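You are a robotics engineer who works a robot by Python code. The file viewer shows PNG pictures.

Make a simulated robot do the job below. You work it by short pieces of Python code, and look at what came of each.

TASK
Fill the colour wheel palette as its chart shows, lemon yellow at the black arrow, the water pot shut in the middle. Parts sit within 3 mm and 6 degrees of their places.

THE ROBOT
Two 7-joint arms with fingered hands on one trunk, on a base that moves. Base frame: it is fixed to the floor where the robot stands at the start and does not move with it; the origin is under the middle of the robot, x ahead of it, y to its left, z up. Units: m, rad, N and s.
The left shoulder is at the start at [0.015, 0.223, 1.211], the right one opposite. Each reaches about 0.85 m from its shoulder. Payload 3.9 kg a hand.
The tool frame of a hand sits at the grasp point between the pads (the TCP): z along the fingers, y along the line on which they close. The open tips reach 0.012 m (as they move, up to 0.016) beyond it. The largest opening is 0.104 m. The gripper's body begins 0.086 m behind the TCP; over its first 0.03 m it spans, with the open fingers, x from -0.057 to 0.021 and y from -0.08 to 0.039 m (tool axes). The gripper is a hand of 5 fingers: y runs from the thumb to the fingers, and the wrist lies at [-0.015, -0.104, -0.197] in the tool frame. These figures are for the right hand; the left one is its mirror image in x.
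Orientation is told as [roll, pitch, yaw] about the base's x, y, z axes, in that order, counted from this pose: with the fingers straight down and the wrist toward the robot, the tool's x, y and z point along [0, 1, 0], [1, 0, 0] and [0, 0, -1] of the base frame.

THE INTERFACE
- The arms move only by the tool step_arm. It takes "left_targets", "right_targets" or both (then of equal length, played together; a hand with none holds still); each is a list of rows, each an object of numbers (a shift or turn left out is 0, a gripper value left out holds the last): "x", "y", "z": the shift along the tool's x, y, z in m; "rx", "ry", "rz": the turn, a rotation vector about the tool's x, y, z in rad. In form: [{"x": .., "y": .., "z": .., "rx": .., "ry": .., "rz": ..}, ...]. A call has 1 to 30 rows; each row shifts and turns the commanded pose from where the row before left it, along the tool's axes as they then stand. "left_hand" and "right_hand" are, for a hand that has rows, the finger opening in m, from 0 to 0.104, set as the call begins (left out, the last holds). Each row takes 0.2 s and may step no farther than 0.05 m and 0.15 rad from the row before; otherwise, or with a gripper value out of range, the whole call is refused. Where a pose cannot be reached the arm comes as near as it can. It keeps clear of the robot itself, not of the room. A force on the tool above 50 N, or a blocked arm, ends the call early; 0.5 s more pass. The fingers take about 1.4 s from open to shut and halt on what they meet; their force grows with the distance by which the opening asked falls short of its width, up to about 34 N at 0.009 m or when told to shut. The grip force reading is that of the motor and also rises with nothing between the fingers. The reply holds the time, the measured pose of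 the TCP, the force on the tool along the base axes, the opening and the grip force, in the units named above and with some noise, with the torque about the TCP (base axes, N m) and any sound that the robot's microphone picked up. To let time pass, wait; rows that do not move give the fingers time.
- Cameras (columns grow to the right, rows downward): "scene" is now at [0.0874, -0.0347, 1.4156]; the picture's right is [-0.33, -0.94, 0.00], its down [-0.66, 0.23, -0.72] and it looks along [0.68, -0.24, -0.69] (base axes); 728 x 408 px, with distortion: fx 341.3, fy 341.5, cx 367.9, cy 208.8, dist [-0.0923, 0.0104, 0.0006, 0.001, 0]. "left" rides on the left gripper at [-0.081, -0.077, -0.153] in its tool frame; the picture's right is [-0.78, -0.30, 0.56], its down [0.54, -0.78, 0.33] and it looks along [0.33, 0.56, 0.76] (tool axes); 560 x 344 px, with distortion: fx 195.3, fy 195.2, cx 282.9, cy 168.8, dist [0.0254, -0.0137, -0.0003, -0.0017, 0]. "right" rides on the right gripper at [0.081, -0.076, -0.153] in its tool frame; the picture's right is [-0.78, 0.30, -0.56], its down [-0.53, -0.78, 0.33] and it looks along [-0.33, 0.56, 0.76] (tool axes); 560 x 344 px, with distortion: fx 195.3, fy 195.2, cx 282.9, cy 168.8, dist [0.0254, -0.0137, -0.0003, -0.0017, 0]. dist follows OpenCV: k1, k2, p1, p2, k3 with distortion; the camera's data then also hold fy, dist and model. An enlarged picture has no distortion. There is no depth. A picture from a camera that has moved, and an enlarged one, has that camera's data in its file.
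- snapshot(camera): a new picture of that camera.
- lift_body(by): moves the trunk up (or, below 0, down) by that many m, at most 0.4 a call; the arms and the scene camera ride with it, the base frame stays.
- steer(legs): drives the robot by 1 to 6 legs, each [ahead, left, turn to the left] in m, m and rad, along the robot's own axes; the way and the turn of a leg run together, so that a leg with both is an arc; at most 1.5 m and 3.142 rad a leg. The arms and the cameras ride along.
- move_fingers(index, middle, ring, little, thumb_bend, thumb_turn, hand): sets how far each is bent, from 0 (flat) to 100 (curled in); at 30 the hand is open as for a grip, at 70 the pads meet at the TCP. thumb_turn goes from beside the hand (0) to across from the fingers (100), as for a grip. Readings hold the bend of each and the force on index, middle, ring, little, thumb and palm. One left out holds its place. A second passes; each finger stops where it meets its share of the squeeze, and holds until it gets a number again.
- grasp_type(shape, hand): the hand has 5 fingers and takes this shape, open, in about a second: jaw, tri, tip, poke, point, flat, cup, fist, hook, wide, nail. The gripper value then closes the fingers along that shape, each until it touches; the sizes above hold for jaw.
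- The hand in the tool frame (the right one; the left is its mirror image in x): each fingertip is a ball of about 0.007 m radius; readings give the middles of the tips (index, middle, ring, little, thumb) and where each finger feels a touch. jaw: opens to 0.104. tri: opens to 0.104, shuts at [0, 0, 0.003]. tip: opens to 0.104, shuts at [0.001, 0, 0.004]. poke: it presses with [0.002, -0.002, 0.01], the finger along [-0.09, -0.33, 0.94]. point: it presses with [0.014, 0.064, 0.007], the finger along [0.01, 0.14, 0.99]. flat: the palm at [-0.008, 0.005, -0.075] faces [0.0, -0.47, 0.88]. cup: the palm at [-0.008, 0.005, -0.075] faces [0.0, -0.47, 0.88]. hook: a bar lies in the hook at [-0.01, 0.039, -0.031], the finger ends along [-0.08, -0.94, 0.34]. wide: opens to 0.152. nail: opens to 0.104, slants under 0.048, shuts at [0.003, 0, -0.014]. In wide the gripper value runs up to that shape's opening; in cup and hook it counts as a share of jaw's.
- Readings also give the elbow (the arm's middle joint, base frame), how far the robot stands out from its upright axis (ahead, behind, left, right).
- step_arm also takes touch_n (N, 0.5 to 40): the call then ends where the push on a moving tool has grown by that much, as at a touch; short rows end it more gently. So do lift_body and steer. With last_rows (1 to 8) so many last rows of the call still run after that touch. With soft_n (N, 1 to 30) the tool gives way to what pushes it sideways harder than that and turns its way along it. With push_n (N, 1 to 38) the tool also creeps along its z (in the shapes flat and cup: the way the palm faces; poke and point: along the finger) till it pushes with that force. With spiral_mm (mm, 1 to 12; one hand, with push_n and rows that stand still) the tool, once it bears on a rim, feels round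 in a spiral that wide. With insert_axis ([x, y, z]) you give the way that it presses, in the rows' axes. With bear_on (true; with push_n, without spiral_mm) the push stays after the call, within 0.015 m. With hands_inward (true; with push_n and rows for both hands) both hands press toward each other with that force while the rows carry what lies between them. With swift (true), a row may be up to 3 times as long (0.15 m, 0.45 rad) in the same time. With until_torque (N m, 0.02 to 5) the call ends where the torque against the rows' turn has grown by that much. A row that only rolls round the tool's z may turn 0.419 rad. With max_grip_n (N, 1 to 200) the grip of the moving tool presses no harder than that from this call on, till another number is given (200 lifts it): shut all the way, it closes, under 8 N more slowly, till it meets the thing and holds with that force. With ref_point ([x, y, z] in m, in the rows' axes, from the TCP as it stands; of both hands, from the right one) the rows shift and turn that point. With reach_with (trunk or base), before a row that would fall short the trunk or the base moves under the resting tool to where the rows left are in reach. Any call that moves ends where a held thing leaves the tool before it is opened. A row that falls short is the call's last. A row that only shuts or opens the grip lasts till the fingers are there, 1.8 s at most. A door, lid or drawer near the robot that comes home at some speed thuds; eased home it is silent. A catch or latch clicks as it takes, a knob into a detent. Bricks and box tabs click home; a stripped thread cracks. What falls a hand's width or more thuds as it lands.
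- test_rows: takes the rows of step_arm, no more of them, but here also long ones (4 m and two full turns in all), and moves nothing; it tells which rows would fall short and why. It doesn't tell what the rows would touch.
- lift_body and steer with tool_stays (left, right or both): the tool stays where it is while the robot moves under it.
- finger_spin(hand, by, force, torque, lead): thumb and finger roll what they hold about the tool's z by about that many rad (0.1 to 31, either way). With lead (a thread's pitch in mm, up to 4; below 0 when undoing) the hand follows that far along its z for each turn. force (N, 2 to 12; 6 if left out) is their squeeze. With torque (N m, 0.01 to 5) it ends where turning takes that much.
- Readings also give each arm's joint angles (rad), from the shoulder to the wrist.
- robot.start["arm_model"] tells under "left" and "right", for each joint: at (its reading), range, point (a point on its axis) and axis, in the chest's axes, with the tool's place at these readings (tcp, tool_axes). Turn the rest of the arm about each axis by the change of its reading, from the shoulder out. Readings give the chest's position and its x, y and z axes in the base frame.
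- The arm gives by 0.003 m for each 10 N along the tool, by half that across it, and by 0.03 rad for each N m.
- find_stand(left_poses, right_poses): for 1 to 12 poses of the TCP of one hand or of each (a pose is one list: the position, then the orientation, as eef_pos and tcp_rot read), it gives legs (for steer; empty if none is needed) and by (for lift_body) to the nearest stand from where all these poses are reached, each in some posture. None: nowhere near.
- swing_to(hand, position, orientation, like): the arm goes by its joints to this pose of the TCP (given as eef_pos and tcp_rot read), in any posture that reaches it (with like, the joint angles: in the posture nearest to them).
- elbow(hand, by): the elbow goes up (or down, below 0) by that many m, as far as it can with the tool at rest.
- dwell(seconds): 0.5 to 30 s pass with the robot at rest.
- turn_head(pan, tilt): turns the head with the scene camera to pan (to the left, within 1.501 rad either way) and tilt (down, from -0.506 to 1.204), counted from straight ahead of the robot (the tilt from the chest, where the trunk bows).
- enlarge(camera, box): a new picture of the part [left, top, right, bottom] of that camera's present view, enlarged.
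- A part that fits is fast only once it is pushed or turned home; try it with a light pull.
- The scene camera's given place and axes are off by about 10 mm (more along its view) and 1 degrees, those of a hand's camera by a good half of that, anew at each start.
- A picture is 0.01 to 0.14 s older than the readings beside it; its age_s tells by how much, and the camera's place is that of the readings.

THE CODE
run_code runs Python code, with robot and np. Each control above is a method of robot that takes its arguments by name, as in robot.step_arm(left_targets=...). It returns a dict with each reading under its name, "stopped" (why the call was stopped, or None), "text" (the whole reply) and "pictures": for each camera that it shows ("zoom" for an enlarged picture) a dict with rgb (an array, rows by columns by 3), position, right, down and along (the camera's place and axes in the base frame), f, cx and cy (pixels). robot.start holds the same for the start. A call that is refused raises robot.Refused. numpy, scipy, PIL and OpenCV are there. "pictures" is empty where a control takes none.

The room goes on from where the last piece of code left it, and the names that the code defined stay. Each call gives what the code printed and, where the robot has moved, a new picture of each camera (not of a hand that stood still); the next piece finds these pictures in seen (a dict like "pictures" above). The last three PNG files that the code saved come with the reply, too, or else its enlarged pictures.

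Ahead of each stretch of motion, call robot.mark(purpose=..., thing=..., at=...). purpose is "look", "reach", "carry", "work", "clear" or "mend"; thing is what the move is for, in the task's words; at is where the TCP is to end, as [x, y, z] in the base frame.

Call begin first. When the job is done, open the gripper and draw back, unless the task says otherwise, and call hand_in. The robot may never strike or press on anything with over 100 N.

Request:
begin()

```text
The code runs in /workdir/runs/start0.
time_s: 0.0
left_eef_pos: [0.4293, -0.0786, 0.9796]
left_tcp_rot: [0.002, 0.0, 0.002]
left_ft_force: [-0.4, 0.8, 0.6]
left_torque: [0.01, -0.01, -0.02]
left_grip_width: 0.1036
left_gripper_force: 0.1
left_shape: jaw
left_bend: [30.0, 30.0, 30.0, 30.0, 30.0, 97.0]
left_finger forces: [0.1, 0.1, 0.0, 0.0, 0.1, 0.0]
left_fingertips: [[-0.0058, 0.0577, 0.0033], [0.0107, 0.0589, 0.0047], [0.0286, 0.0598, 0.0], [0.0428, 0.0577, -0.0194], [0.0002, -0.0588, 0.003]]
left_joint angles: [0.808, -0.124, -0.915, 1.806, 0.044, -1.993, 0.939]
left_elbow: [0.2536, 0.1668, 0.9899]
right_eef_pos: [0.339, -0.389, 1.1268]
right_tcp_rot: [0.002, -0.002, 0.001]
right_ft_force: [0.7, 0.1, -0.1]
right_torque: [0.01, -0.01, 0.0]
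right_grip_width: 0.1036
right_gripper_force: 0.1
right_shape: jaw
right_bend: [30.0, 30.0, 30.0, 30.0, 30.0, 97.0]
right_finger forces: [0.0, 0.1, 0.0, 0.0, 0.1, 0.0]
right_fingertips: [[0.0065, 0.0579, 0.0028], [-0.0106, 0.0588, 0.0035], [-0.0279, 0.0593, 0.0005], [-0.0427, 0.0576, -0.0186], [-0.0002, -0.059, 0.0025]]
right_joint angles: [0.154, 1.307, 0.503, 2.26, 1.377, -1.7, 0.548]
right_elbow: [0.0437, -0.5446, 1.1381]
trunk travel left (down, up): [-0.325, 0.066]
robot x, y, heading: [-0.0003, 0.0002, 0.003]
stands out: [0.505, 0.352, 0.281, 0.619]
chest position: [-0.0253, -0.0028, 1.21]
chest axes: [[0.9998, 0.0, -0.0175], [0.0, 1.0, 0.0024], [0.0175, -0.0024, 0.9998]]
head pan, tilt: [-0.34, 0.75]
at 0 s; pictures: scene, right, left
```

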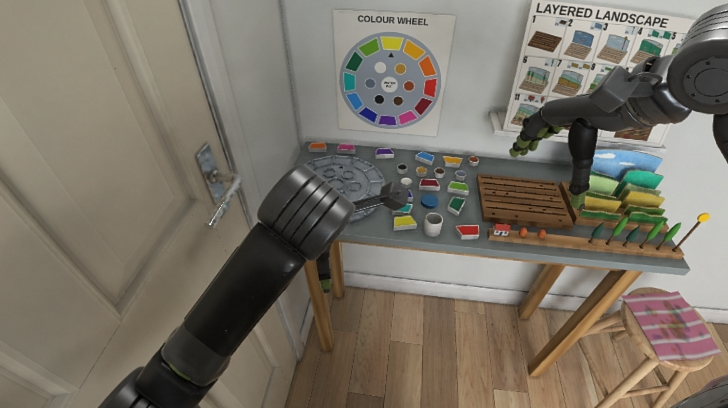

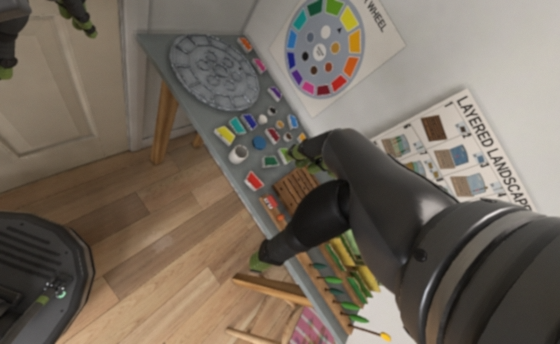

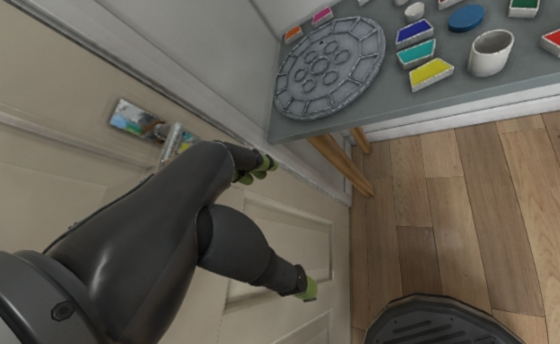

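```python
import numpy as np, cv2
from PIL import Image
print(robot.start.keys())
for k,v in robot.start['pictures'].items():
    print(k,{a:(b if a!='rgb' else b.shape) for a,b in v.items()})
def save(p,name):
    Image.fromarray(p['rgb']).save(name)
def info(p): return {a:(b if a!='rgb' else b.shape) for a,b in p.items()}
z1=robot.enlarge(camera='scene',box=[325,5,465,140])['pictures']['zoom']
z2=robot.enlarge(camera='scene',box=[290,130,400,230])['pictures']['zoom']
z3=robot.enlarge(camera='scene',box=[380,140,500,245])['pictures']['zoom']
print(info(z1),info(z2),info(z3))
print(robot.start['arm_model'])
```

```text
dict_keys(['stopped', 'text', 'time_s', 'left_eef_pos', 'left_tcp_rot', 'left_ft_force', 'left_torque', 'left_grip_width', 'left_gripper_force', 'left_shape', 'left_bend', 'left_finger forces', 'left_fingertips', 'left_joint angles', 'left_elbow', 'right_eef_pos', 'right_tcp_rot', 'right_ft_force', 'right_torque', 'right_grip_width', 'right_gripper_force', 'right_shape', 'right_bend', 'right_finger forces', 'right_fingertips', 'right_joint angles', 'right_elbow', 'trunk travel left (down, up)', 'robot x, y, heading', 'stands out', 'chest position', 'chest axes', 'head pan, tilt', 'pictures', 'arm_model'])
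scene {'position': array([ 0.0874, -0.0347,  1.4156]), 'right': array([-0.333 , -0.9429,  0.0035]), 'down': array([-0.6552,  0.2287, -0.72  ]), 'along': array([ 0.6781, -0.242 , -0.694 ]), 'f': 341.3, 'cx': 367.9, 'cy': 208.8, 'fy': 341.5, 'dist': array([-0.0923,  0.0104,  0.0006,  0.001 ,  0.    ]), 'model': 'radial', 'age_s': 0.054, 'rgb': (408, 728, 3)}
right {'position': array([ 0.2629, -0.309 ,  1.2805]), 'right': array([ 0.2957, -0.7771,  0.5557]), 'down': array([-0.7785, -0.5331, -0.3313]), 'along': array([ 0.5537, -0.3346, -0.7626]), 'f': 195.3, 'cx': 282.9, 'cy': 168.8, 'fy': 195.2, 'dist': array([ 0.0254, -0.0137, -0.0003, -0.0017,  0.    ]), 'model': 'radial', 'age_s': 0.027, 'rgb': (344, 560, 3)}
left {'position': array([ 0.3529, -0.159 ,  1.133 ]), 'right': array([-0.2946, -0.7763, -0.5574]), 'down': array([-0.7778,  0.5335, -0.3321]), 'along': array([ 0.5552,  0.3357, -0.7609]), 'f': 195.3, 'cx': 282.9, 'cy': 168.8, 'fy': 195.2, 'dist': array([ 0.0254, -0.0137, -0.0003, -0.0017,  0.    ]), 'model': 'radial', 'age_s': 0.037, 'rgb': (344, 560, 3)}
{'position': array([ 0.0874, -0.0347,  1.4156]), 'right': array([-0.333 , -0.9429,  0.0035]), 'down': array([-0.6552,  0.2287, -0.72  ]), 'along': array([ 0.6781, -0.242 , -0.694 ]), 'f': 971.3, 'cx': 283.5, 'cy': 605.1, 'age_s': 0.054, 'rgb': (409, 728, 3)} {'position': array([ 0.0874, -0.0347,  1.4156]), 'right': array([-0.333 , -0.9429,  0.0035]), 'down': array([-0.6552,  0.2287, -0.72  ]), 'along': array([ 0.6781, -0.242 , -0.694 ]), 'f': 1383.4, 'cx': 458.3, 'cy': 322.5, 'age_s': 0.054, 'rgb': (409, 728, 3)} {'position': array([ 0.0874, -0.0347,  1.4156]), 'right': array([-0.333 , -0.9429,  0.0035]), 'down': array([-0.6552,  0.2287, -0.72  ]), 'along': array([ 0.6781, -0.242 , -0.694 ]), 'f': 1307.0, 'cx': 83.6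, 'cy': 268.0, 'age_s': 0.054, 'rgb': (409, 728, 3)}
{'left': {'at': [0.80756, -0.12479, -0.91455, 1.80694, 0.04346, -1.99352, 0.93899], 'range': [[-1.15192, 2.96706], [-0.40143, 2.56563], [-2.56563, 2.56563], [0.03491, 2.51327], [-2.86234, 2.86234], [-2.00713, 2.00713], [-3.00197, 3.00197]], 'point': [[0.0397, 0.1565, 0.0002], [0.0397, 0.226, 0.0001], [0.1102, 0.2136, -0.0673], [0.2817, 0.169, -0.2143], [0.314, 0.0919, -0.1616], [0.3496, -0.059, -0.0265], [0.3834, -0.0591, -0.0698]], 'axis': [[0.0, -1.0, 0.0024], [0.6911, 0.0017, 0.7227], [-0.7171, 0.1261, 0.6854], [-0.6025, -0.6066, -0.5187], [-0.1729, 0.7336, -0.6572], [-0.6358, -0.5927, -0.4944], [-0.6151, 0.002, 0.7885]], 'slides': [False, False, False, False, False, False, False], 'tcp': [0.4573, -0.0745, -0.2219], 'tool_axes': [[-0.0008, 1.0, -0.0033], [0.9999, 0.0009, 0.0167], [0.0167, -0.0032, -0.9999]]}, 'right': {'at': [0.15359, 1.30708, 0.50248, 2.25968, 1.37776, -1.69995, 0.54716], 'range': [[-1.15192, 2.96706], [-0.40143, 2.56563], [-2.56563, 2.56563], [0.03491, 2.51327], [-2.86234, 2.86234], [-2.00713, 2.00713], [-3.00197, 3.00197]], 'point': [[0.0397, -0.1506, 0.001], [0.0397, -0.2201, 0.0012], [0.0437, -0.315, -0.0239], [0.0687, -0.5391, -0.0706], [0.1363, -0.5054, -0.0069], [0.2573, -0.3988, 0.1207], [0.2911, -0.399, 0.0774]], 'axis': [[0.0, -1.0, 0.0024], [-0.9882, -0.0003, -0.1531], [0.0399, -0.9661, -0.2552], [-0.6055, -0.2266, 0.7629], [0.5882, 0.5183, 0.6208], [0.4099, -0.8528, 0.3236], [0.6156, -0.0032, -0.7881]], 'slides': [False, False, False, False, False, False, False], 'tcp': [0.3651, -0.3846, -0.0747], 'tool_axes': [[0.0002, 1.0, -0.0039], [0.9998, -0.0001, 0.0173], [0.0173, -0.0039, -0.9998]]}}
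at 0 s; pictures: 002_zoom.png, 003_zoom.png, 004_zoom.png
```

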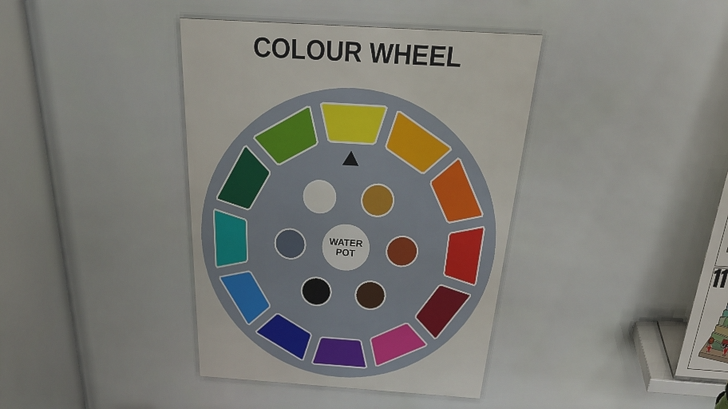

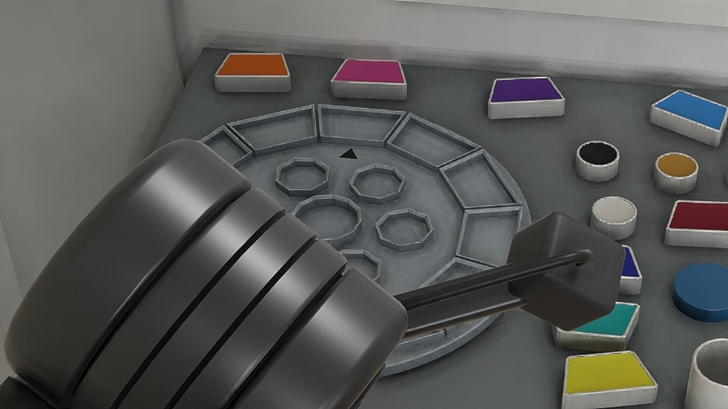

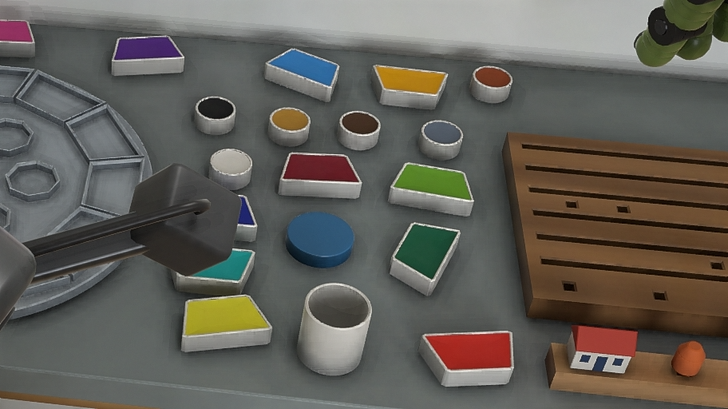

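```python
def ray(p,u,v):
    fy=p.get('fy',p['f'])
    if 'dist' in p and p['dist'] is not None:
        K=np.array([[p['f'],0,p['cx']],[0,fy,p['cy']],[0,0,1]])
        x,y=cv2.undistortPoints(np.array([[[u,v]]],float),K,np.array(p['dist'],float))[0,0]
    else:
        x,y=(u-p['cx'])/p['f'],(v-p['cy'])/fy
    d=np.array(p['along'])+x*np.array(p['right'])+y*np.array(p['down'])
    return d/np.linalg.norm(d)
def onz(p,u,v,z):
    d=ray(p,u,v);o=np.array(p['position']);return o+d*(z-o[2])/d[2]
def proj(p,X):
    X=np.atleast_2d(np.array(X,float))-p['position']
    c=np.stack([X@p['right'],X@p['down'],X@p['along']],1)
    x=c[:,0]/c[:,2];y=c[:,1]/c[:,2]
    if 'dist' in p and p['dist'] is not None:
        k1,k2,p1,p2,k3=p['dist'];r2=x*x+y*y;f=1+k1*r2+k2*r2**2+k3*r2**3
        x,y=x*f+2*p1*x*y+p2*(r2+2*x*x),y*f+p1*(r2+2*y*y)+2*p2*x*y
    return np.stack([x*p['f']+p['cx'],y*p.get('fy',p['f'])+p['cy']],1)
def tri(obs):
    A=np.zeros((3,3));b=np.zeros(3)
    for p,u,v in obs:
        d=ray(p,u,v);M=np.eye(3)-np.outer(d,d);A+=M;b+=M@p['position']
    X=np.linalg.solve(A,b)
    res=[np.linalg.norm((np.eye(3)-np.outer(ray(p,u,v),ray(p,u,v)))@(X-p['position'])) for p,u,v in obs]
    return X,np.round(res,4)
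np.set_printoptions(precision=4,suppress=True,linewidth=160)
zl1=robot.enlarge(camera='left',box=[260,0,410,130])['pictures']['zoom']
zl2=robot.enlarge(camera='left',box=[380,0,560,110])['pictures']['zoom']
zr1=robot.enlarge(camera='right',box=[130,20,330,200])['pictures']['zoom']
```

```text
at 0 s; pictures: 005_zoom.png, 006_zoom.png, 007_zoom.png
```

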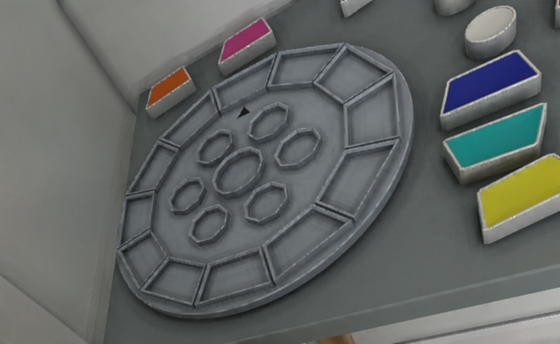

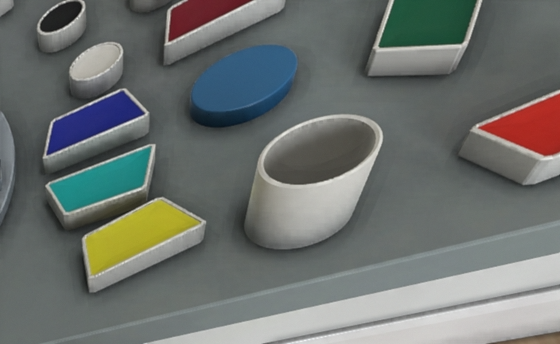

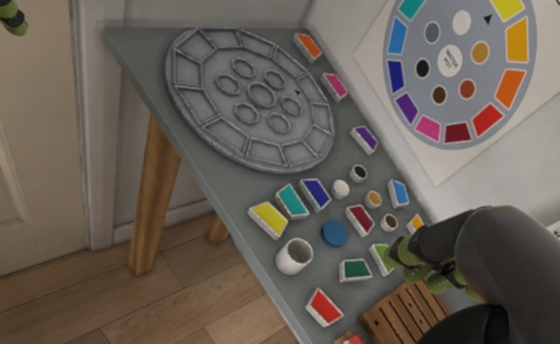

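```python
for n,o in dict(pot=[(z3,337,305),(zl2,320,149),(zr1,297,251)],lid=[(z3,320,234),(zl2,245,78),(zr1,335,232)],white=[(z3,231,161),(zl2,96,61),(zr1,342,187)],
 arrow=[(z2,348,154),(zl1,243,113),(zr1,297,92)],orange=[(z2,253,66),(zl1,169,86),(zr1,308,44)],yellow=[(z3,224,316),(zl2,141,235),(zr1,268,216)],
 pink=[(z2,369,72),(zl1,245,40),(zr1,335,84)]).items():
    print(n,tri(o),tri(o[:2])[0],tri(o[1:])[0],tri([o[0],o[2]])[0])
```

```text
pot (array([ 0.5394, -0.3633,  0.8589]), array([0.0107, 0.0073, 0.0045])) [ 0.4931 -0.3189  0.9233] [ 0.5382 -0.3678  0.8521] [ 0.5501 -0.3663  0.8504]
lid (array([ 0.6315, -0.4051,  0.8224]), array([0.0121, 0.0087, 0.0039])) [ 0.5613 -0.3479  0.9018] [ 0.6284 -0.4089  0.8179] [ 0.6473 -0.4095  0.8104]
white (array([ 0.7283, -0.3843,  0.8145]), array([0.0128, 0.0089, 0.004 ])) [ 0.6771 -0.3534  0.8628] [ 0.7184 -0.3852  0.8162] [ 0.7439 -0.3863  0.8047]
arrow (array([ 0.8791, -0.2362,  0.7904]), array([0.0109, 0.0064, 0.0066])) [ 1.0154 -0.264   0.6969] [ 0.8524 -0.2374  0.8035] [ 0.8818 -0.2338  0.7908]
orange (array([ 1.0134, -0.1972,  0.7922]), array([0.0104, 0.0075, 0.0077])) [ 1.1222 -0.2112  0.7323] [ 0.9669 -0.2008  0.814 ] [ 1.0166 -0.1936  0.7916]
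yellow (array([ 0.5773, -0.3103,  0.8308]), array([0.011 , 0.0093, 0.0031])) [ 0.4631 -0.2378  0.9775] [ 0.5735 -0.3133  0.828 ] [ 0.5911 -0.3117  0.8202]
pink (array([ 0.9663, -0.2809,  0.7966]), array([0.0123, 0.0085, 0.0076])) [ 1.1197 -0.3186  0.7057] [ 0.9266 -0.2804  0.8149] [ 0.9757 -0.278   0.7923]
at 0 s; pictures: none, as the robot has not moved
```

```python
def ortho(p,z,x0,x1,y0,y1,s=0.001,grid=0.1):
    xs=np.arange(x1,x0,-s);ys=np.arange(y1,y0,-s)
    X,Y=np.meshgrid(xs,ys,indexing='ij')
    P=np.stack([X.ravel(),Y.ravel(),np.full(X.size,z)],1)
    uv=proj(p,P).astype(np.float32)
    depth=(P-p['position'])@p['along']
    uv[depth<0.02]=-1
    im=cv2.remap(p['rgb'],uv[:,0].reshape(X.shape),uv[:,1].reshape(X.shape),cv2.INTER_CUBIC)
    im=np.ascontiguousarray(im)
    if grid:
        for gx in np.arange(np.ceil(x0/grid)*grid,x1,grid):
            r=int((x1-gx)/s);cv2.line(im,(0,r),(im.shape[1],r),(255,255,0),1);cv2.putText(im,'%.2f'%gx,(2,r-2),0,0.4,(255,255,0),1)
        for gy in np.arange(np.ceil(y0/grid)*grid,y1,grid):
            c=int((y1-gy)/s);cv2.line(im,(c,0),(c,im.shape[0]),(255,255,0),1);cv2.putText(im,'%.2f'%gy,(c+2,12),0,0.4,(255,255,0),1)
    return im
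S0=robot.start['pictures']
Image.fromarray(ortho(S0['scene'],0.79,0.0,1.2,-1.1,0.4,s=0.0014)).save('o1.png')
Image.fromarray(ortho(S0['right'],0.79,0.0,1.2,-1.1,0.4,s=0.0014)).save('o2.png')
Image.fromarray(ortho(S0['left'],0.79,0.0,1.2,-1.1,0.4,s=0.0014)).save('o3.png')
```

```text
at 0 s; pictures: o1.png, o2.png, o3.png
```

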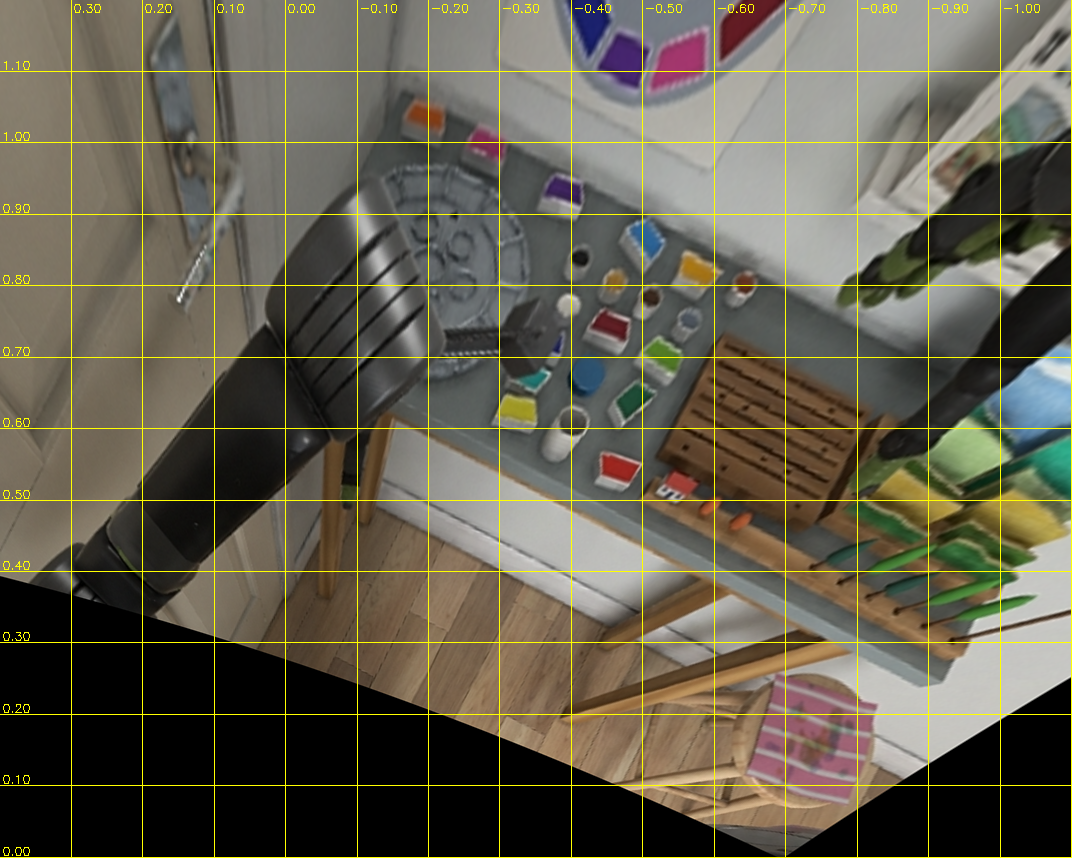

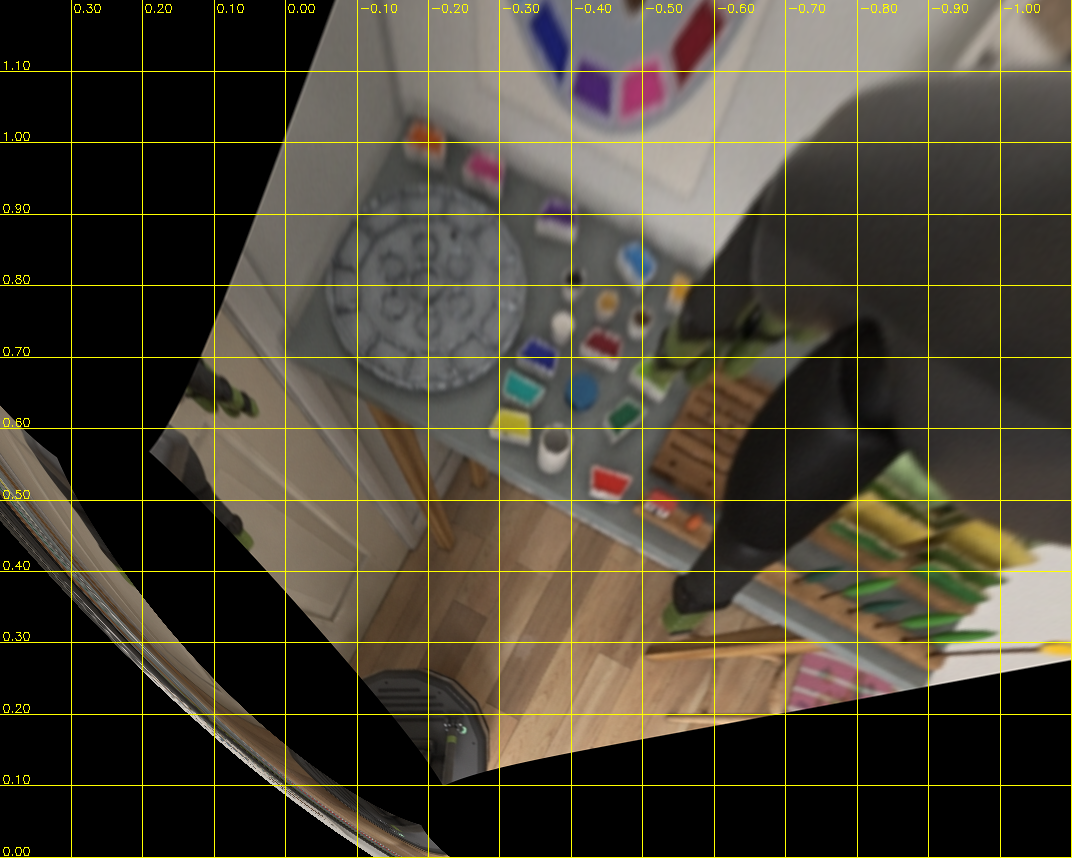

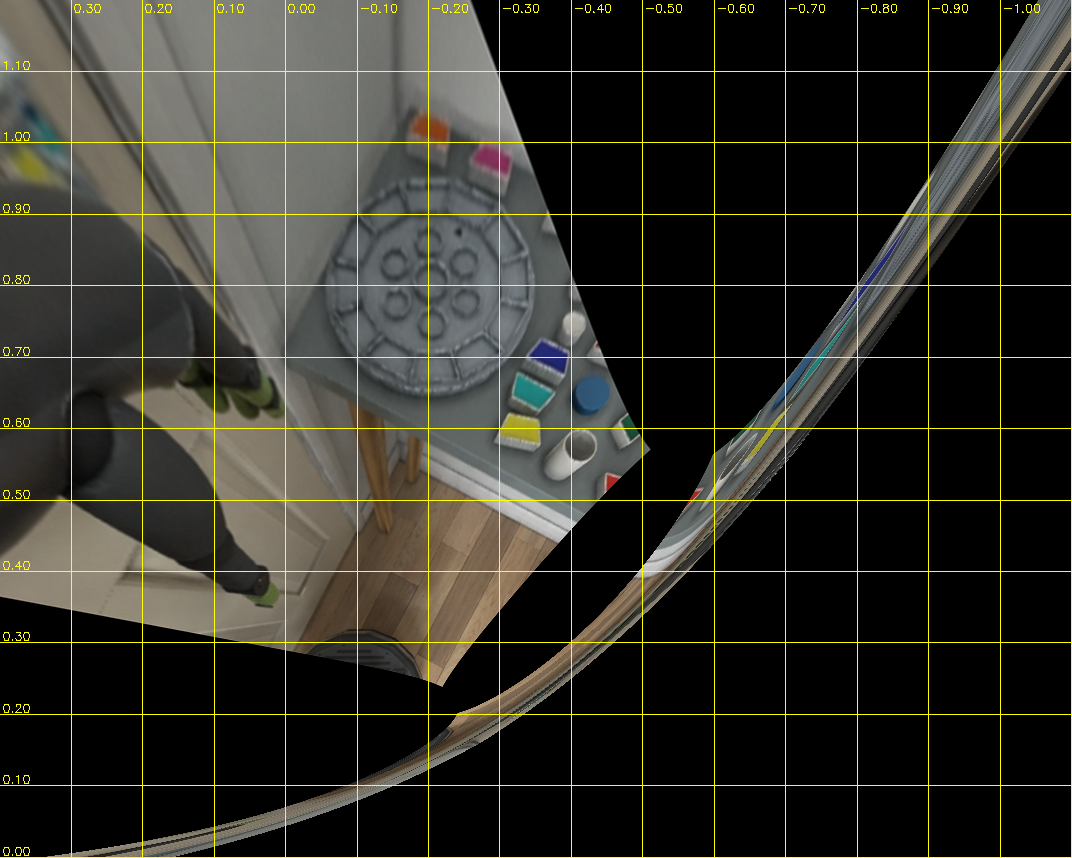

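```python
za=robot.enlarge(camera='scene',box=[180,110,400,408])['pictures']['zoom']
zb=robot.enlarge(camera='left',box=[90,60,420,344])['pictures']['zoom']
zc=robot.enlarge(camera='right',box=[0,0,300,344])['pictures']['zoom']
```

```text
at 0 s; pictures: 008_zoom.png, 009_zoom.png, 010_zoom.png
```

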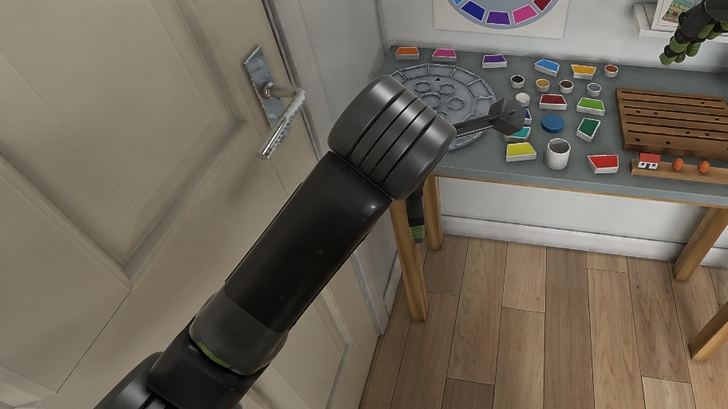

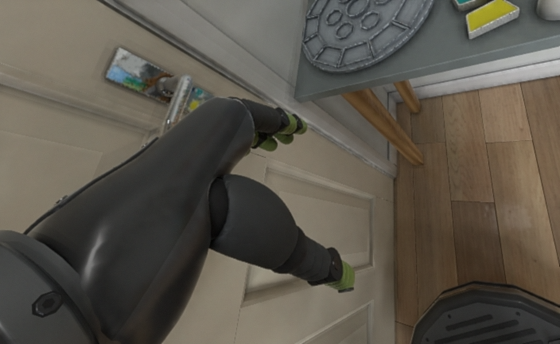

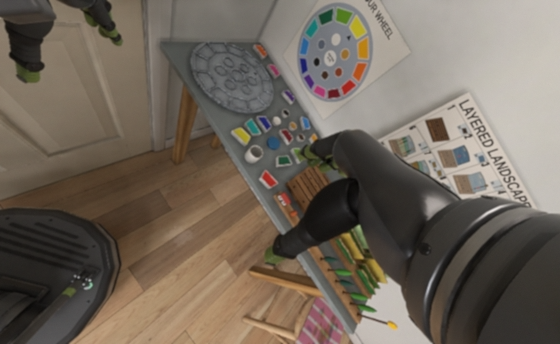

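```python
TH=-0.464
def Rz(t): return np.array([[np.cos(t),-np.sin(t),0],[np.sin(t),np.cos(t),0],[0,0,1]])
O=np.array([0.71,0,0])
def T(X): return Rz(-TH).dot(np.array(X)-O)
print('door floor',[T(onz(za,*q,0)) for q in [(379,337),(355,407)]],[T(onz(zb,*q,0)) for q in [(395,180),(395,340)]],[T(onz(zc,*q,0)) for q in [(152,151),(2,200)]])
print('back floor',[T(onz(za,*q,0)) for q in [(443,233),(670,261)]],[T(onz(zb,*q,0)) for q in [(420,99),(558,76)]])
print('leg',T(onz(za,419,321,0)),T(onz(zb,418,165,0)),T(onz(zc,178,164,0)), T(onz(za,695,357,0)))
print('base front',[T(onz(zb,*q,0.2)) for q in [(480,283),(440,293),(415,330)]],[T(onz(zc,*q,0.2)) for q in [(118,260),(100,225),(60,209)]])
for n,o in dict(handle_tip=[(za,263,157),(zb,162,135)],handle_knee=[(za,301,94),(zb,186,79)],corner=[(zb,294,97),(zc,160,42)]).items():
    X,r=tri(o);print(n,X,T(X),r)
print('robot',T([0,0,0]))
for zt in (0.78,0.79,0.8,0.81):
  print(zt,'table corner',T(onz(zb,294,97,zt)),T(onz(zc,160,42,zt)),'back',T(onz(z2,203,47,zt)),T(onz(z2,720,90,zt)),T(onz(zl1,134,113,zt)),T(onz(zr1,303,27,zt)))
```

```text
door floor [array([-0.0281,  0.0438,  0.    ]), array([-0.2229,  0.0578, -0.    ])] [array([-0.0444,  0.0205,  0.    ]), array([-0.654 ,  0.0416,  0.    ])] [array([-0.0313,  0.029 ,  0.    ]), array([-0.569,  0.048,  0.   ])]
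back floor [array([ 0.3704, -0.0888,  0.    ]), array([ 0.3577, -0.9082,  0.    ])] [array([ 0.351 , -0.1148,  0.    ]), array([ 0.3375, -0.6017,  0.    ])]
leg [ 0.0365 -0.0692  0.    ] [ 0.0213 -0.0844  0.    ] [ 0.0424 -0.1043  0.    ] [ 0.0344 -0.9207 -0.    ]
base front [array([-0.3792, -0.2672,  0.2   ]), array([-0.4262, -0.16  ,  0.2   ]), array([-0.5399, -0.0811,  0.2   ])] [array([-0.3896, -0.42  ,  0.2   ]), array([-0.3702, -0.2627,  0.2   ]), array([-0.4288, -0.1402,  0.2   ])]
handle_tip [0.5533 0.0852 1.0059] [-0.1783  0.0061  1.0059] [0.0135 0.0135]
handle_knee [0.6236 0.0313 1.0187] [-0.0913 -0.0106  1.0187] [0.0049 0.0049]
corner [0.7404 0.0212 0.7588] [0.0177 0.0325 0.7588] [0.0001 0.0001]
robot [-0.6349 -0.3177  0.    ]
0.78 table corner [0.0026 0.0134 0.78  ] [0.0065 0.012  0.78  ] back [0.4144 0.0222 0.78  ] [ 0.407  -0.4049  0.78  ] [0.3674 0.0104 0.78  ] [0.3796 0.0058 0.78  ]
0.79 table corner [-0.0045  0.0045  0.79  ] [0.0011 0.0023 0.79  ] back [0.3994 0.017  0.79  ] [ 0.3921 -0.4034  0.79  ] [0.35   0.0015 0.79  ] [ 0.3668 -0.0038  0.79  ]
0.8 table corner [-0.0116 -0.0044  0.8   ] [-0.0043 -0.0075  0.8   ] back [0.3844 0.0118 0.8   ] [ 0.3772 -0.4019  0.8   ] [ 0.3326 -0.0073  0.8   ] [ 0.3539 -0.0135  0.8   ]
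0.81 table corner [-0.0188 -0.0134  0.81  ] [-0.0096 -0.0172  0.81  ] back [0.3693 0.0065 0.81  ] [ 0.3623 -0.4004  0.81  ] [ 0.3151 -0.0162  0.81  ] [ 0.3411 -0.0231  0.81  ]
at 0 s; pictures: none, as the robot has not moved
```

```python
from scipy.spatial.transform import Rotation as Rot
from scipy.optimize import least_squares
AM=robot.start['arm_model']
R0=np.array([[0,1,0],[1,0,0],[0,0,-1.]]).T  # columns: tool x,y,z in base
def rpy2R(r): return Rot.from_euler('xyz',r).as_matrix()@R0
def R2rpy(R): return Rot.from_matrix(R@R0.T).as_euler('xyz')
def rodr(a,t):
    K=np.array([[0,-a[2],a[1]],[a[2],0,-a[0]],[-a[1],a[0],0]]);return np.eye(3)+np.sin(t)*K+(1-np.cos(t))*K@K
ARM={h:dict(at=np.array(AM[h]['at']),rng=np.array(AM[h]['range']),pt=np.array(AM[h]['point']),ax=np.array(AM[h]['axis'])/np.linalg.norm(AM[h]['axis'],axis=1)[:,None],tcp=np.array(AM[h]['tcp']),R=np.array(AM[h]['tool_axes']).T) for h in ('left','right')}
def fk(h,q):
    A=ARM[h];R=np.eye(3);t=np.zeros(3);pts=[];axs=[]
    for i in range(7):
        pts.append(R@A['pt'][i]+t);axs.append(R@A['ax'][i])
        Ri=rodr(A['ax'][i],q[i]-A['at'][i]);t=t+R@(A['pt'][i]-Ri@A['pt'][i]);R=R@Ri
    return R@A['tcp']+t,R@A['R'],np.array(pts),np.array(axs)
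s=robot.start
Cp=np.array(s['chest position']);CR=np.array(s['chest axes']).T
for h in ('left','right'):
    p,R,pts,axs=fk(h,s[h+'_joint angles'])
    print(Cp+CR@p,s[h+'_eef_pos'],R2rpy(CR@R));print((pts-p)@R);print(axs@R)
    print(Cp+pts@CR.T)
print(CR)
def Bw(a,b,z): return O+Rz(TH)@np.array([a,b,z])
def pose(a,b,z,yaw): return list(Bw(a,b,z))+[0,0,float((np.radians(yaw)+TH+np.pi)%(2*np.pi)-np.pi)]
for n,(p_,u,v) in dict(yellow=(z3,224,316),teal=(z3,215,265),blue=(z3,225,212),red=(z3,468,351),dgreen=(z3,424,248),lgreen=(z3,431,181),crim=(z3,320,167),purple=(z3,148,49),lblue=(z3,303,67),amber=(z3,411,80),orange=(z2,253,66),pink=(z2,369,72),black=(z3,215,108),ochre=(z3,289,120),umber=(z3,359,123),grey=(z3,441,132),sienna=(z3,492,77),white=(z3,231,161),lid=(z3,320,234),centre=(z2,328,215)).items():
    print(n,T(onz(p_,u,v,0.815 if n!='centre' else 0.81)))
```

```text
[ 0.4283 -0.0765  0.9797] [0.4293, -0.0786, 0.9796] [0.0002 0.001  0.001 ]
[[ 0.2306 -0.4139 -0.2298]
 [ 0.3001 -0.4139 -0.2298]
 [ 0.2879 -0.3444 -0.1613]
 [ 0.2437 -0.1754 -0.0114]
 [ 0.1664 -0.1422 -0.0633]
 [ 0.0149 -0.1044 -0.1972]
 [ 0.015  -0.0713 -0.1534]]
[[-1.     -0.001  -0.0002]
 [-0.0006  0.7027 -0.7115]
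 [ 0.1244 -0.706  -0.6973]
 [-0.6045 -0.6112  0.5108]
 [ 0.7361 -0.1836  0.6516]
 [-0.5906 -0.6445  0.4856]
 [-0.0001 -0.6018 -0.7987]]
[[ 0.0144  0.1537  1.2099]
 [ 0.0144  0.2232  1.2099]
 [ 0.0837  0.211   1.1413]
 [ 0.2527  0.167   0.9913]
 [ 0.286   0.0897  1.0431]
 [ 0.3241 -0.0617  1.177 ]
 [ 0.3571 -0.0617  1.1331]]
[ 0.3385 -0.3873  1.1283] [0.339, -0.389, 1.1268] [-0.0016 -0.0011 -0.0012]
[[ 0.2334 -0.3243 -0.0824]
 [ 0.1639 -0.3242 -0.0823]
 [ 0.0691 -0.3206 -0.0567]
 [-0.1548 -0.2962 -0.0087]
 [-0.1213 -0.2275 -0.0713]
 [-0.015  -0.1044 -0.1972]
 [-0.015  -0.0714 -0.1533]]
[[-1.      0.0012  0.0016]
 [-0.0009 -0.9908  0.1351]
 [-0.965   0.0363  0.2598]
 [-0.2304 -0.5916 -0.7726]
 [ 0.5167  0.5984 -0.6123]
 [-0.8535  0.4161 -0.3135]
 [-0.      0.6018  0.7986]]
[[ 0.0144 -0.1534  1.2099]
 [ 0.0144 -0.2229  1.21  ]
 [ 0.018  -0.3177  1.1846]
 [ 0.0422 -0.5417  1.1369]
 [ 0.1108 -0.5082  1.1996]
 [ 0.2339 -0.4018  1.3254]
 [ 0.267  -0.402   1.2815]]
[[ 0.9998  0.      0.0175]
 [ 0.      1.     -0.0024]
 [-0.0175  0.0024  0.9998]]
yellow [ 0.0449 -0.3287  0.815 ]
teal [ 0.0913 -0.3205  0.815 ]
blue [ 0.1453 -0.3246  0.815 ]
red [ 0.034  -0.4807  0.815 ]
dgreen [ 0.1258 -0.4594  0.815 ]
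lgreen [ 0.1975 -0.4686  0.815 ]
crim [ 0.2031 -0.3902  0.815 ]
purple [ 0.3349 -0.2541  0.815 ]
lblue [ 0.326  -0.3776  0.815 ]
amber [ 0.3194 -0.4612  0.815 ]
orange [ 0.3408 -0.0412  0.815 ]
pink [ 0.3443 -0.1316  0.815 ]
black [ 0.2636 -0.3115  0.815 ]
ochre [ 0.2559 -0.3674  0.815 ]
umber [ 0.259  -0.4195  0.815 ]
grey [ 0.2558 -0.4797  0.815 ]
sienna [ 0.3316 -0.5243  0.815 ]
white [ 0.2017 -0.3263  0.815 ]
lid [ 0.131  -0.3899  0.815 ]
centre [ 0.1764 -0.1319  0.81  ]
at 0 s; pictures: none, as the robot has not moved
```

```python
def sp1(w,u,v):
    up=u-w*(w@u);vp=v-w*(w@v);return np.arctan2(w@np.cross(up,vp),up@vp)
def sp2(w1,w2,u,v):
    c=w1@w2;al=(c*(w2@u)-w1@v)/(c*c-1);be=(c*(w1@v)-w2@u)/(c*c-1);cr=np.cross(w1,w2)
    g2=(u@u-al*al-be*be-2*al*be*c)/(cr@cr)
    if g2<0: return []
    out=[]
    for sg in (1,-1):
        z=al*w1+be*w2+sg*np.sqrt(g2)*cr
        out.append((sp1(w1,z,v),sp1(w2,u,z)))
    return out
def dec3(ws,R):
    out=[]
    for t1,t2 in sp2(ws[0],ws[1],ws[2],R@ws[2]):
        R3=(rodr(ws[0],t1)@rodr(ws[1],t2)).T@R
        u=np.cross(ws[2],ws[1]);out.append(np.array([t1,t2,sp1(ws[2],u,R3@u)]))
    return out
Z={}
for h in ('left','right'):
    p,R,pts,axs=fk(h,np.zeros(7));Z[h]=dict(p=p,R=R,pts=pts,ax=axs,S=pts[1],W=pts[5],E=pts[3],wt=R.T@(pts[5]-p))
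    q4=np.linspace(0.035,2.513,400);Wq=np.array([pts[3]+rodr(axs[3],t)@(pts[5]-pts[3]) for t in q4]);d=np.linalg.norm(Wq-pts[1],axis=1)
    i=np.argmax(d);Z[h]['q4']=q4[i:][::-1];Z[h]['d']=d[i:][::-1]
    print(h,p,pts,axs,d.max(),d.min(),q4[i])
def ik(h,p,R,phis):
    z=Z[h];W=p+R@z['wt'];v=W-z['S'];d=np.linalg.norm(v)
    if d>z['d'][-1] or d<z['d'][0]: return []
    q4=np.interp(d,z['d'],z['q4']);R4=rodr(z['ax'][3],q4)
    w0=z['E']+R4@(z['W']-z['E'])-z['S'];w0/=np.linalg.norm(w0);e0=z['E']-z['S'];e0=e0-w0*(w0@e0);e0/=np.linalg.norm(e0)
    F0=np.stack([w0,e0,np.cross(w0,e0)],1);v=v/d
    dn=np.array([0,0,-1.]);dn=dn-v*(v@dn);dn/=np.linalg.norm(dn);sd=np.cross(v,dn)*(-1 if h=='right' else 1)
    rng=ARM[h]['rng'];out=[]
    for ph in phis:
        e=np.cos(ph)*dn+np.sin(ph)*sd
        Rs=np.stack([v,e,np.cross(v,e)],1)@F0.T
        for a in dec3(z['ax'][:3],Rs):
            if np.any(a<rng[:3,0]) or np.any(a>rng[:3,1]): continue
            for b in dec3(z['ax'][4:],(Rs@R4).T@R@z['R'].T):
                q=np.r_[a,q4,b];m=np.minimum(q-rng[:,0],rng[:,1]-q).min()
                if m>0: out.append((ph,q,m))
    return out
p,R,_,_=fk('right',s['right_joint angles'])
for o in ik('right',p,R,np.radians(np.arange(0,181,10))): print(np.degrees(o[0]),o[1],o[2])
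```

```text
left [ 0.0045  0.209  -0.8503] [[ 0.0397  0.1565  0.0002]
 [ 0.0397  0.226   0.0001]
 [ 0.0398  0.2258 -0.0982]
 [ 0.0598  0.2252 -0.3276]
 [ 0.0399  0.225  -0.4244]
 [ 0.0398  0.2245 -0.63  ]
 [ 0.0398  0.2244 -0.685 ]] [[ 0.     -1.      0.0024]
 [ 1.     -0.      0.0002]
 [-0.0002  0.0024  1.    ]
 [-0.0001 -1.      0.0024]
 [-0.0002  0.0024  1.    ]
 [-0.     -1.      0.0024]
 [-0.0001  0.0024  1.    ]] 0.6313883128008847 0.23408016385454813 0.12815789473684208
right [ 0.0045 -0.2072 -0.8492] [[ 0.0397 -0.1506  0.001 ]
 [ 0.0397 -0.2201  0.0012]
 [ 0.0398 -0.2203 -0.097 ]
 [ 0.0598 -0.2209 -0.3265]
 [ 0.0398 -0.2211 -0.4232]
 [ 0.0398 -0.2216 -0.6289]
 [ 0.0398 -0.2218 -0.6838]] [[ 0.     -1.      0.0024]
 [-1.      0.0001 -0.0001]
 [ 0.0002 -0.0025 -1.    ]
 [-0.0001 -1.      0.0024]
 [ 0.0002 -0.0024 -1.    ]
 [-0.     -1.      0.0024]
 [ 0.0002 -0.0025 -1.    ]] 0.631337961581139 0.2340976440067452 0.12815789473684208
40.0 [ 0.4357  1.0858  0.3765  2.2603  1.2596 -1.9515  0.4812] 0.05566778556326035
40.0 [ 0.4357  1.0858  0.3765  2.2603 -1.8821  1.9515 -2.6604] 0.055637676898308897
50.0 [ 0.2887  1.2259  0.4252  2.2603  1.3359 -1.7945  0.5272] 0.21259020553976304
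50.0 [ 0.2887  1.2259  0.4252  2.2603 -1.8058  1.7946 -2.6144] 0.2125600968748116
59.99999999999999 [ 0.0166  1.3594  0.6014  2.2603  1.4032 -1.6349  0.5601] 0.25297338830239813
59.99999999999999 [ 0.0166  1.3594  0.6014  2.2603 -1.7384  1.6349 -2.5815] 0.25297338830239813
70.0 [-0.7575  1.4558  1.2808  2.2603  1.4654 -1.4735  0.5823] 0.25297338830239813
70.0 [-0.7575  1.4558  1.2808  2.2603 -1.6762  1.4735 -2.5593] 0.25297338830239813
70.0 [ 2.3841  1.6856 -1.8608  2.2603  1.4654 -1.4735  0.5823] 0.25297338830239813
70.0 [ 2.3841  1.6856 -1.8608  2.2603 -1.6762  1.4735 -2.5593] 0.25297338830239813
80.0 [ 1.2353  1.728  -0.8064  2.2603  1.5258 -1.311   0.5947] 0.25297338830239813
80.0 [ 1.2353  1.728  -0.8064  2.2603 -1.6159  1.311  -2.5468] 0.25297338830239813
90.0 [ 0.8141  1.8522 -0.4804  2.2603  1.5876 -1.1481  0.5972] 0.25297338830239813
90.0 [ 0.8141  1.8522 -0.4804  2.2603 -1.5541  1.1481 -2.5444] 0.25297338830239813
100.0 [ 0.6275  1.9904 -0.3908  2.2603  1.6547 -0.9853  0.5878] 0.25297338830239813
100.0 [ 0.6275  1.9904 -0.3908  2.2603 -1.487   0.9854 -2.5537] 0.25297338830239813
110.0 [ 0.5076  2.1315 -0.371   2.2603  1.733  -0.8236  0.5624] 0.25297338830239813
110.0 [ 0.5076  2.1315 -0.371   2.2603 -1.4087  0.8236 -2.579 ] 0.25297338830239813
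119.99999999999999 [ 0.4133  2.2729 -0.3808  2.2603  1.833  -0.6643  0.5118] 0.25297338830239813
119.99999999999999 [ 0.4133  2.2729 -0.3808  2.2603 -1.3088  0.6643 -2.6296] 0.25297338830239813
130.0 [ 0.3298  2.4132 -0.4071  2.2603  1.9759 -0.5102  0.4156] 0.15245186534718735
130.0 [ 0.3298  2.4132 -0.4071  2.2603 -1.1658  0.5102 -2.7258] 0.15245186534718735
140.0 [ 0.2505  2.5515 -0.4446  2.2603  2.2125 -0.3685  0.224 ] 0.01411326570875282
140.0 [ 0.2505  2.5515 -0.4446  2.2603 -0.9294  0.3685 -2.9173] 0.01411326570875282
at 0 s; pictures: none, as the robot has not moved
```

```python
Pc=np.array([0.17,-0.14])
def slot(ang,r=0.108): return Pc+r*np.array([np.cos(np.radians(ang)),np.sin(np.radians(ang))])
def Rt(yaw,ly=0,lx=0): return Rz(np.radians(yaw))@R0@rodr(np.array([0,1.,0]),np.radians(ly))@rodr(np.array([1.,0,0]),np.radians(lx))
PL=[('yel g',(0.04,-0.33),190,0),('yel p',slot(0),0,0),('amb g',(0.315,-0.46),0,0),('amb p',slot(-30),-30,0),('or g',(0.335,-0.045),0,25),('or p',slot(-60),120,25),
('red g',(0.03,-0.48),10,0),('red p',slot(-90),-90,0),('cr g',(0.2,-0.39),0,0),('cr p',slot(-120),60,0),('pink g',(0.34,-0.135),0,0),('pink p',slot(-150),30,0),('pur g',(0.33,-0.255),0,0),('pur p',slot(180),0,0),
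('blue g',(0.14,-0.325),180,0),('blue p',slot(150),150,0),('lb g',(0.32,-0.38),-25,0),('lb p',slot(120),120,0),('teal g',(0.09,-0.32),0,0),('teal p',slot(90),90,0),('dg g',(0.12,-0.46),-110,0),('dg g2',(0.12,-0.46),250,0),('dg p',slot(60),60,0),('lg g',(0.195,-0.47),180,0),('lg p',slot(30),30,0)]
phis=np.radians(np.arange(20,131,10))
def evalstand(a,b,hd,zc=1.21,verbose=False):
    Rc=Rz(np.radians(hd))@CR;pc=np.array([a,b,zc])+Rz(np.radians(hd))@np.array([-0.025,-0.003,0]);ms=[]
    for n,xy,yaw,ly in PL:
        R=Rc.T@Rt(yaw,ly);p=Rc.T@(np.array([xy[0],xy[1],0.81])-pc)
        sols=[o for o in ik('right',p,R,phis) if o[1][5]<0]
        d=np.linalg.norm(p+R@Z['right']['wt']-Z['right']['S'])
        m=max([o[2] for o in sols],default=-1);ms.append(min(m,(0.631-d)*8))
        if verbose:
            bb=max(sols,key=lambda o:o[2]) if sols else None
            print(n,round(d,3),(round(np.degrees(bb[0])),bb[1].round(2),round(bb[2],2)) if bb else None)
    return np.array(ms)
print(Rt(0,25)@np.array([0.081,-0.076,-0.153]))
for a in (-0.33,-0.28,-0.23):
  for b in (-0.32,-0.38):
    for hd in (15,30,45,60):
        m=evalstand(a,b,hd);print(a,b,hd,np.sort(m)[:5].round(2),[PL[i][0] for i in np.argsort(m)[:5]])
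```

```text
[-0.076   0.0088  0.1729]
-0.33 -0.32 15 [-1. -1. -1. -1. -1.] ['or p', 'or g', 'pink g', 'dg g2', 'dg g']
-0.33 -0.32 30 [-1.    0.01  0.03  0.1   0.1 ] ['or p', 'red p', 'red g', 'dg g2', 'dg g']
-0.33 -0.32 45 [-1.   -1.    0.17  0.18  0.18] ['red g', 'red p', 'teal g', 'dg g', 'dg g2']
-0.33 -0.32 60 [-1.    0.05  0.06  0.18  0.24] ['red g', 'teal g', 'red p', 'pink p', 'cr p']
-0.33 -0.38 15 [-1. -1. -1. -1. -1.] ['yel p', 'amb p', 'or p', 'or g', 'red p']
-0.33 -0.38 30 [-1.   -1.   -1.    0.05  0.1 ] ['or p', 'or g', 'pink g', 'red g', 'red p']
-0.33 -0.38 45 [-1.   -1.    0.07  0.26  0.26] ['red g', 'red p', 'or p', 'dg g2', 'dg g']
-0.33 -0.38 60 [-1.    0.03  0.14  0.27  0.31] ['red g', 'red p', 'teal g', 'cr g', 'dg g2']
-0.28 -0.32 15 [-1.    0.01  0.04  0.05  0.09] ['or p', 'or g', 'red g', 'red p', 'pink g']
-0.28 -0.32 30 [-1.   -1.    0.18  0.23  0.25] ['red g', 'red p', 'or p', 'teal g', 'dg g2']
-0.28 -0.32 45 [-1.    0.09  0.1   0.22  0.26] ['red g', 'teal g', 'red p', 'cr g', 'cr p']
-0.28 -0.32 60 [-1.   -1.    0.12  0.12  0.13] ['red g', 'teal g', 'pink p', 'cr g', 'cr p']
-0.28 -0.38 15 [-1. -1. -1. -1. -1.] ['or p', 'or g', 'blue p', 'pink g', 'teal p']
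-0.28 -0.38 30 [-1.   -1.   -1.    0.11  0.2 ] ['red g', 'red p', 'or p', 'or g', 'pink g']
-0.28 -0.38 45 [-1.    0.04  0.22  0.29  0.38] ['red g', 'red p', 'teal g', 'cr g', 'cr p']
-0.28 -0.38 60 [-1.    0.08  0.15  0.19  0.22] ['red g', 'teal g', 'cr g', 'red p', 'cr p']
-0.23 -0.32 15 [-1.   -1.    0.08  0.27  0.27] ['red g', 'red p', 'or p', 'dg g', 'dg g2']
-0.23 -0.32 30 [-1.    0.08  0.16  0.24  0.32] ['red g', 'red p', 'teal g', 'cr g', 'cr p']
-0.23 -0.32 45 [-1.    0.04  0.1   0.16  0.22] ['red g', 'teal g', 'cr g', 'cr p', 'pink p']
-0.23 -0.32 60 [-1.   -1.    0.02  0.04  0.06] ['red g', 'teal g', 'cr g', 'cr p', 'pur p']
-0.23 -0.38 15 [-1.   -1.   -1.    0.    0.04] ['or p', 'red p', 'or g', 'red g', 'pink g']
-0.23 -0.38 30 [-1.    0.    0.28  0.29  0.29] ['red g', 'red p', 'teal g', 'pur p', 'or p']
-0.23 -0.38 45 [-1.    0.16  0.18  0.2   0.28] ['red g', 'teal g', 'cr g', 'red p', 'cr p']
-0.23 -0.38 60 [-1.    0.02  0.05  0.13  0.2 ] ['red g', 'teal g', 'cr g', 'cr p', 'pur p']
at 0 s; pictures: none, as the robot has not moved
```

```python
PL=[x for x in PL if not x[0].startswith('red')]+[('red g',(0.03,-0.48),190,0),('red p',slot(-90),90,0),('pot',(0.03,-0.40),90,0),('potp',Pc,60,0)]
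for zc in (1.21,1.26):
 for a in (-0.33,-0.29):
  for b in (-0.34,-0.39):
    for hd in (35,45):
        m=evalstand(a,b,hd,zc);print(zc,a,b,hd,np.sort(m)[:5].round(2),[PL[i][0] for i in np.argsort(m)[:5]])
q0=np.array(s['left_joint angles']);q1=np.array([-0.05,0.04,-0.3,0.45,0.0,-0.2,0.5])
p0=Cp+CR@fk('left',q0)[0];p1=Cp+CR@fk('left',q1)[0]
for t in np.linspace(0,1,9):
    p,R,pts,_=fk('left',q0+t*(q1-q0));P=Cp+CR@p
    dl=np.linalg.norm(np.cross(P-p0,(p1-p0)/np.linalg.norm(p1-p0)))
    print(round(t,2),P,'T tcp',T(P),'elb',T(Cp+CR@pts[3]),'wr',T(Cp+CR@pts[5]),'cam',T(Cp+CR@(p+R@np.array([-0.081,-0.077,-0.153]))),round(dl,3))
print(R2rpy(CR@R))
```

```text
1.21 -0.33 -0.34 35 [-1.    0.15  0.15  0.2   0.27] ['or p', 'dg g2', 'dg g', 'or g', 'pot']
1.21 -0.33 -0.34 45 [0.19 0.2  0.21 0.21 0.21] ['or p', 'pot', 'teal g', 'dg g2', 'dg g']
1.21 -0.33 -0.39 35 [-1.   -1.    0.03  0.19  0.19] ['or p', 'or g', 'pink g', 'dg g2', 'dg g']
1.21 -0.33 -0.39 45 [0.03 0.2  0.23 0.26 0.26] ['or p', 'pot', 'or g', 'dg g2', 'dg g']
1.21 -0.29 -0.34 35 [0.17 0.19 0.24 0.28 0.28] ['pot', 'or p', 'teal g', 'dg g2', 'dg g']
1.21 -0.29 -0.34 45 [0.1  0.14 0.26 0.32 0.33] ['pot', 'teal g', 'cr g', 'cr p', 'red g']
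1.21 -0.29 -0.39 35 [0.02 0.15 0.19 0.24 0.32] ['or p', 'or g', 'pot', 'pink g', 'dg g2']
1.21 -0.29 -0.39 45 [0.11 0.25 0.3  0.33 0.36] ['pot', 'teal g', 'or p', 'cr g', 'red g']
1.26 -0.33 -0.34 35 [-1.    0.04  0.13  0.14  0.14] ['or p', 'or g', 'pink g', 'dg g', 'dg g2']
1.26 -0.33 -0.34 45 [0.02 0.21 0.21 0.31 0.33] ['or p', 'dg g2', 'dg g', 'or g', 'pot']
1.26 -0.33 -0.39 35 [-1.   -1.   -1.    0.05  0.06] ['or p', 'or g', 'pink g', 'lb p', 'blue p']
1.26 -0.33 -0.39 45 [-1.    0.07  0.17  0.24  0.24] ['or p', 'or g', 'pink g', 'dg g2', 'dg g']
1.26 -0.29 -0.34 35 [0.02 0.24 0.27 0.27 0.3 ] ['or p', 'or g', 'dg g2', 'dg g', 'pot']
1.26 -0.29 -0.34 45 [0.24 0.28 0.29 0.32 0.32] ['pot', 'teal g', 'or p', 'dg g2', 'dg g']
1.26 -0.29 -0.39 35 [-1.   -1.    0.09  0.23  0.24] ['or p', 'or g', 'pink g', 'lb p', 'blue p']
1.26 -0.29 -0.39 45 [0.13 0.25 0.26 0.34 0.37] ['or p', 'pot', 'or g', 'teal g', 'dg g']
0.0 [ 0.4283 -0.0765  0.9797] T tcp [-0.2177 -0.1945  0.9797] elb [-0.4837 -0.0553  0.9913] wr [-0.3175 -0.2279  1.177 ] cam [-0.25   -0.3014  1.1327] 0.0
0.12 [ 0.4608 -0.0722  0.9087] T tcp [-0.1905 -0.1761  0.9087] elb [-0.5077 -0.0589  0.9669] wr [-0.2799 -0.1955  1.1128] cam [-0.2139 -0.2716  1.0707] 0.063
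0.25 [ 0.4781 -0.0562  0.8253] T tcp [-0.1823 -0.154   0.8253] elb [-0.5342 -0.0635  0.945 ] wr [-0.2617 -0.1615  1.0343] cam [-0.1965 -0.2392  0.994 ] 0.118
0.38 [ 0.4749 -0.0298  0.7337] T tcp [-0.1969 -0.1318  0.7337] elb [-0.5629 -0.0691  0.9259] wr [-0.2666 -0.1295  0.9462] cam [-0.2016 -0.208   0.9071] 0.158
0.5 [0.448  0.0051 0.6397] T tcp [-0.2366 -0.1127  0.6397] elb [-0.5935 -0.0755  0.91  ] wr [-0.2967 -0.1028  0.8548] cam [-0.2318 -0.1815  0.8162] 0.178
0.62 [0.3958 0.0459 0.5498] T tcp [-0.3015 -0.0995  0.5498] elb [-0.6256 -0.0827  0.8974] wr [-0.352  -0.0838  0.7671] cam [-0.287  -0.1623  0.728 ] 0.174
0.75 [0.3192 0.0903 0.4711] T tcp [-0.3899 -0.0941  0.4711] elb [-0.659  -0.0903  0.8884] wr [-0.4303 -0.0745  0.6901] cam [-0.3655 -0.1524  0.6497] 0.142
0.88 [0.2212 0.1355 0.4098] T tcp [-0.4978 -0.0976  0.4098] elb [-0.6932 -0.0984  0.8832] wr [-0.5276 -0.0754  0.6304] cam [-0.4633 -0.1526  0.5878] 0.084
1.0 [0.1069 0.1789 0.3713] T tcp [-0.6194 -0.1099  0.3713] elb [-0.7278 -0.1066  0.8817] wr [-0.6381 -0.0866  0.5929] cam [-0.5747 -0.163   0.5476] 0.0
[-0.0756  0.4831  0.1558]
at 0 s; pictures: none, as the robot has not moved
```

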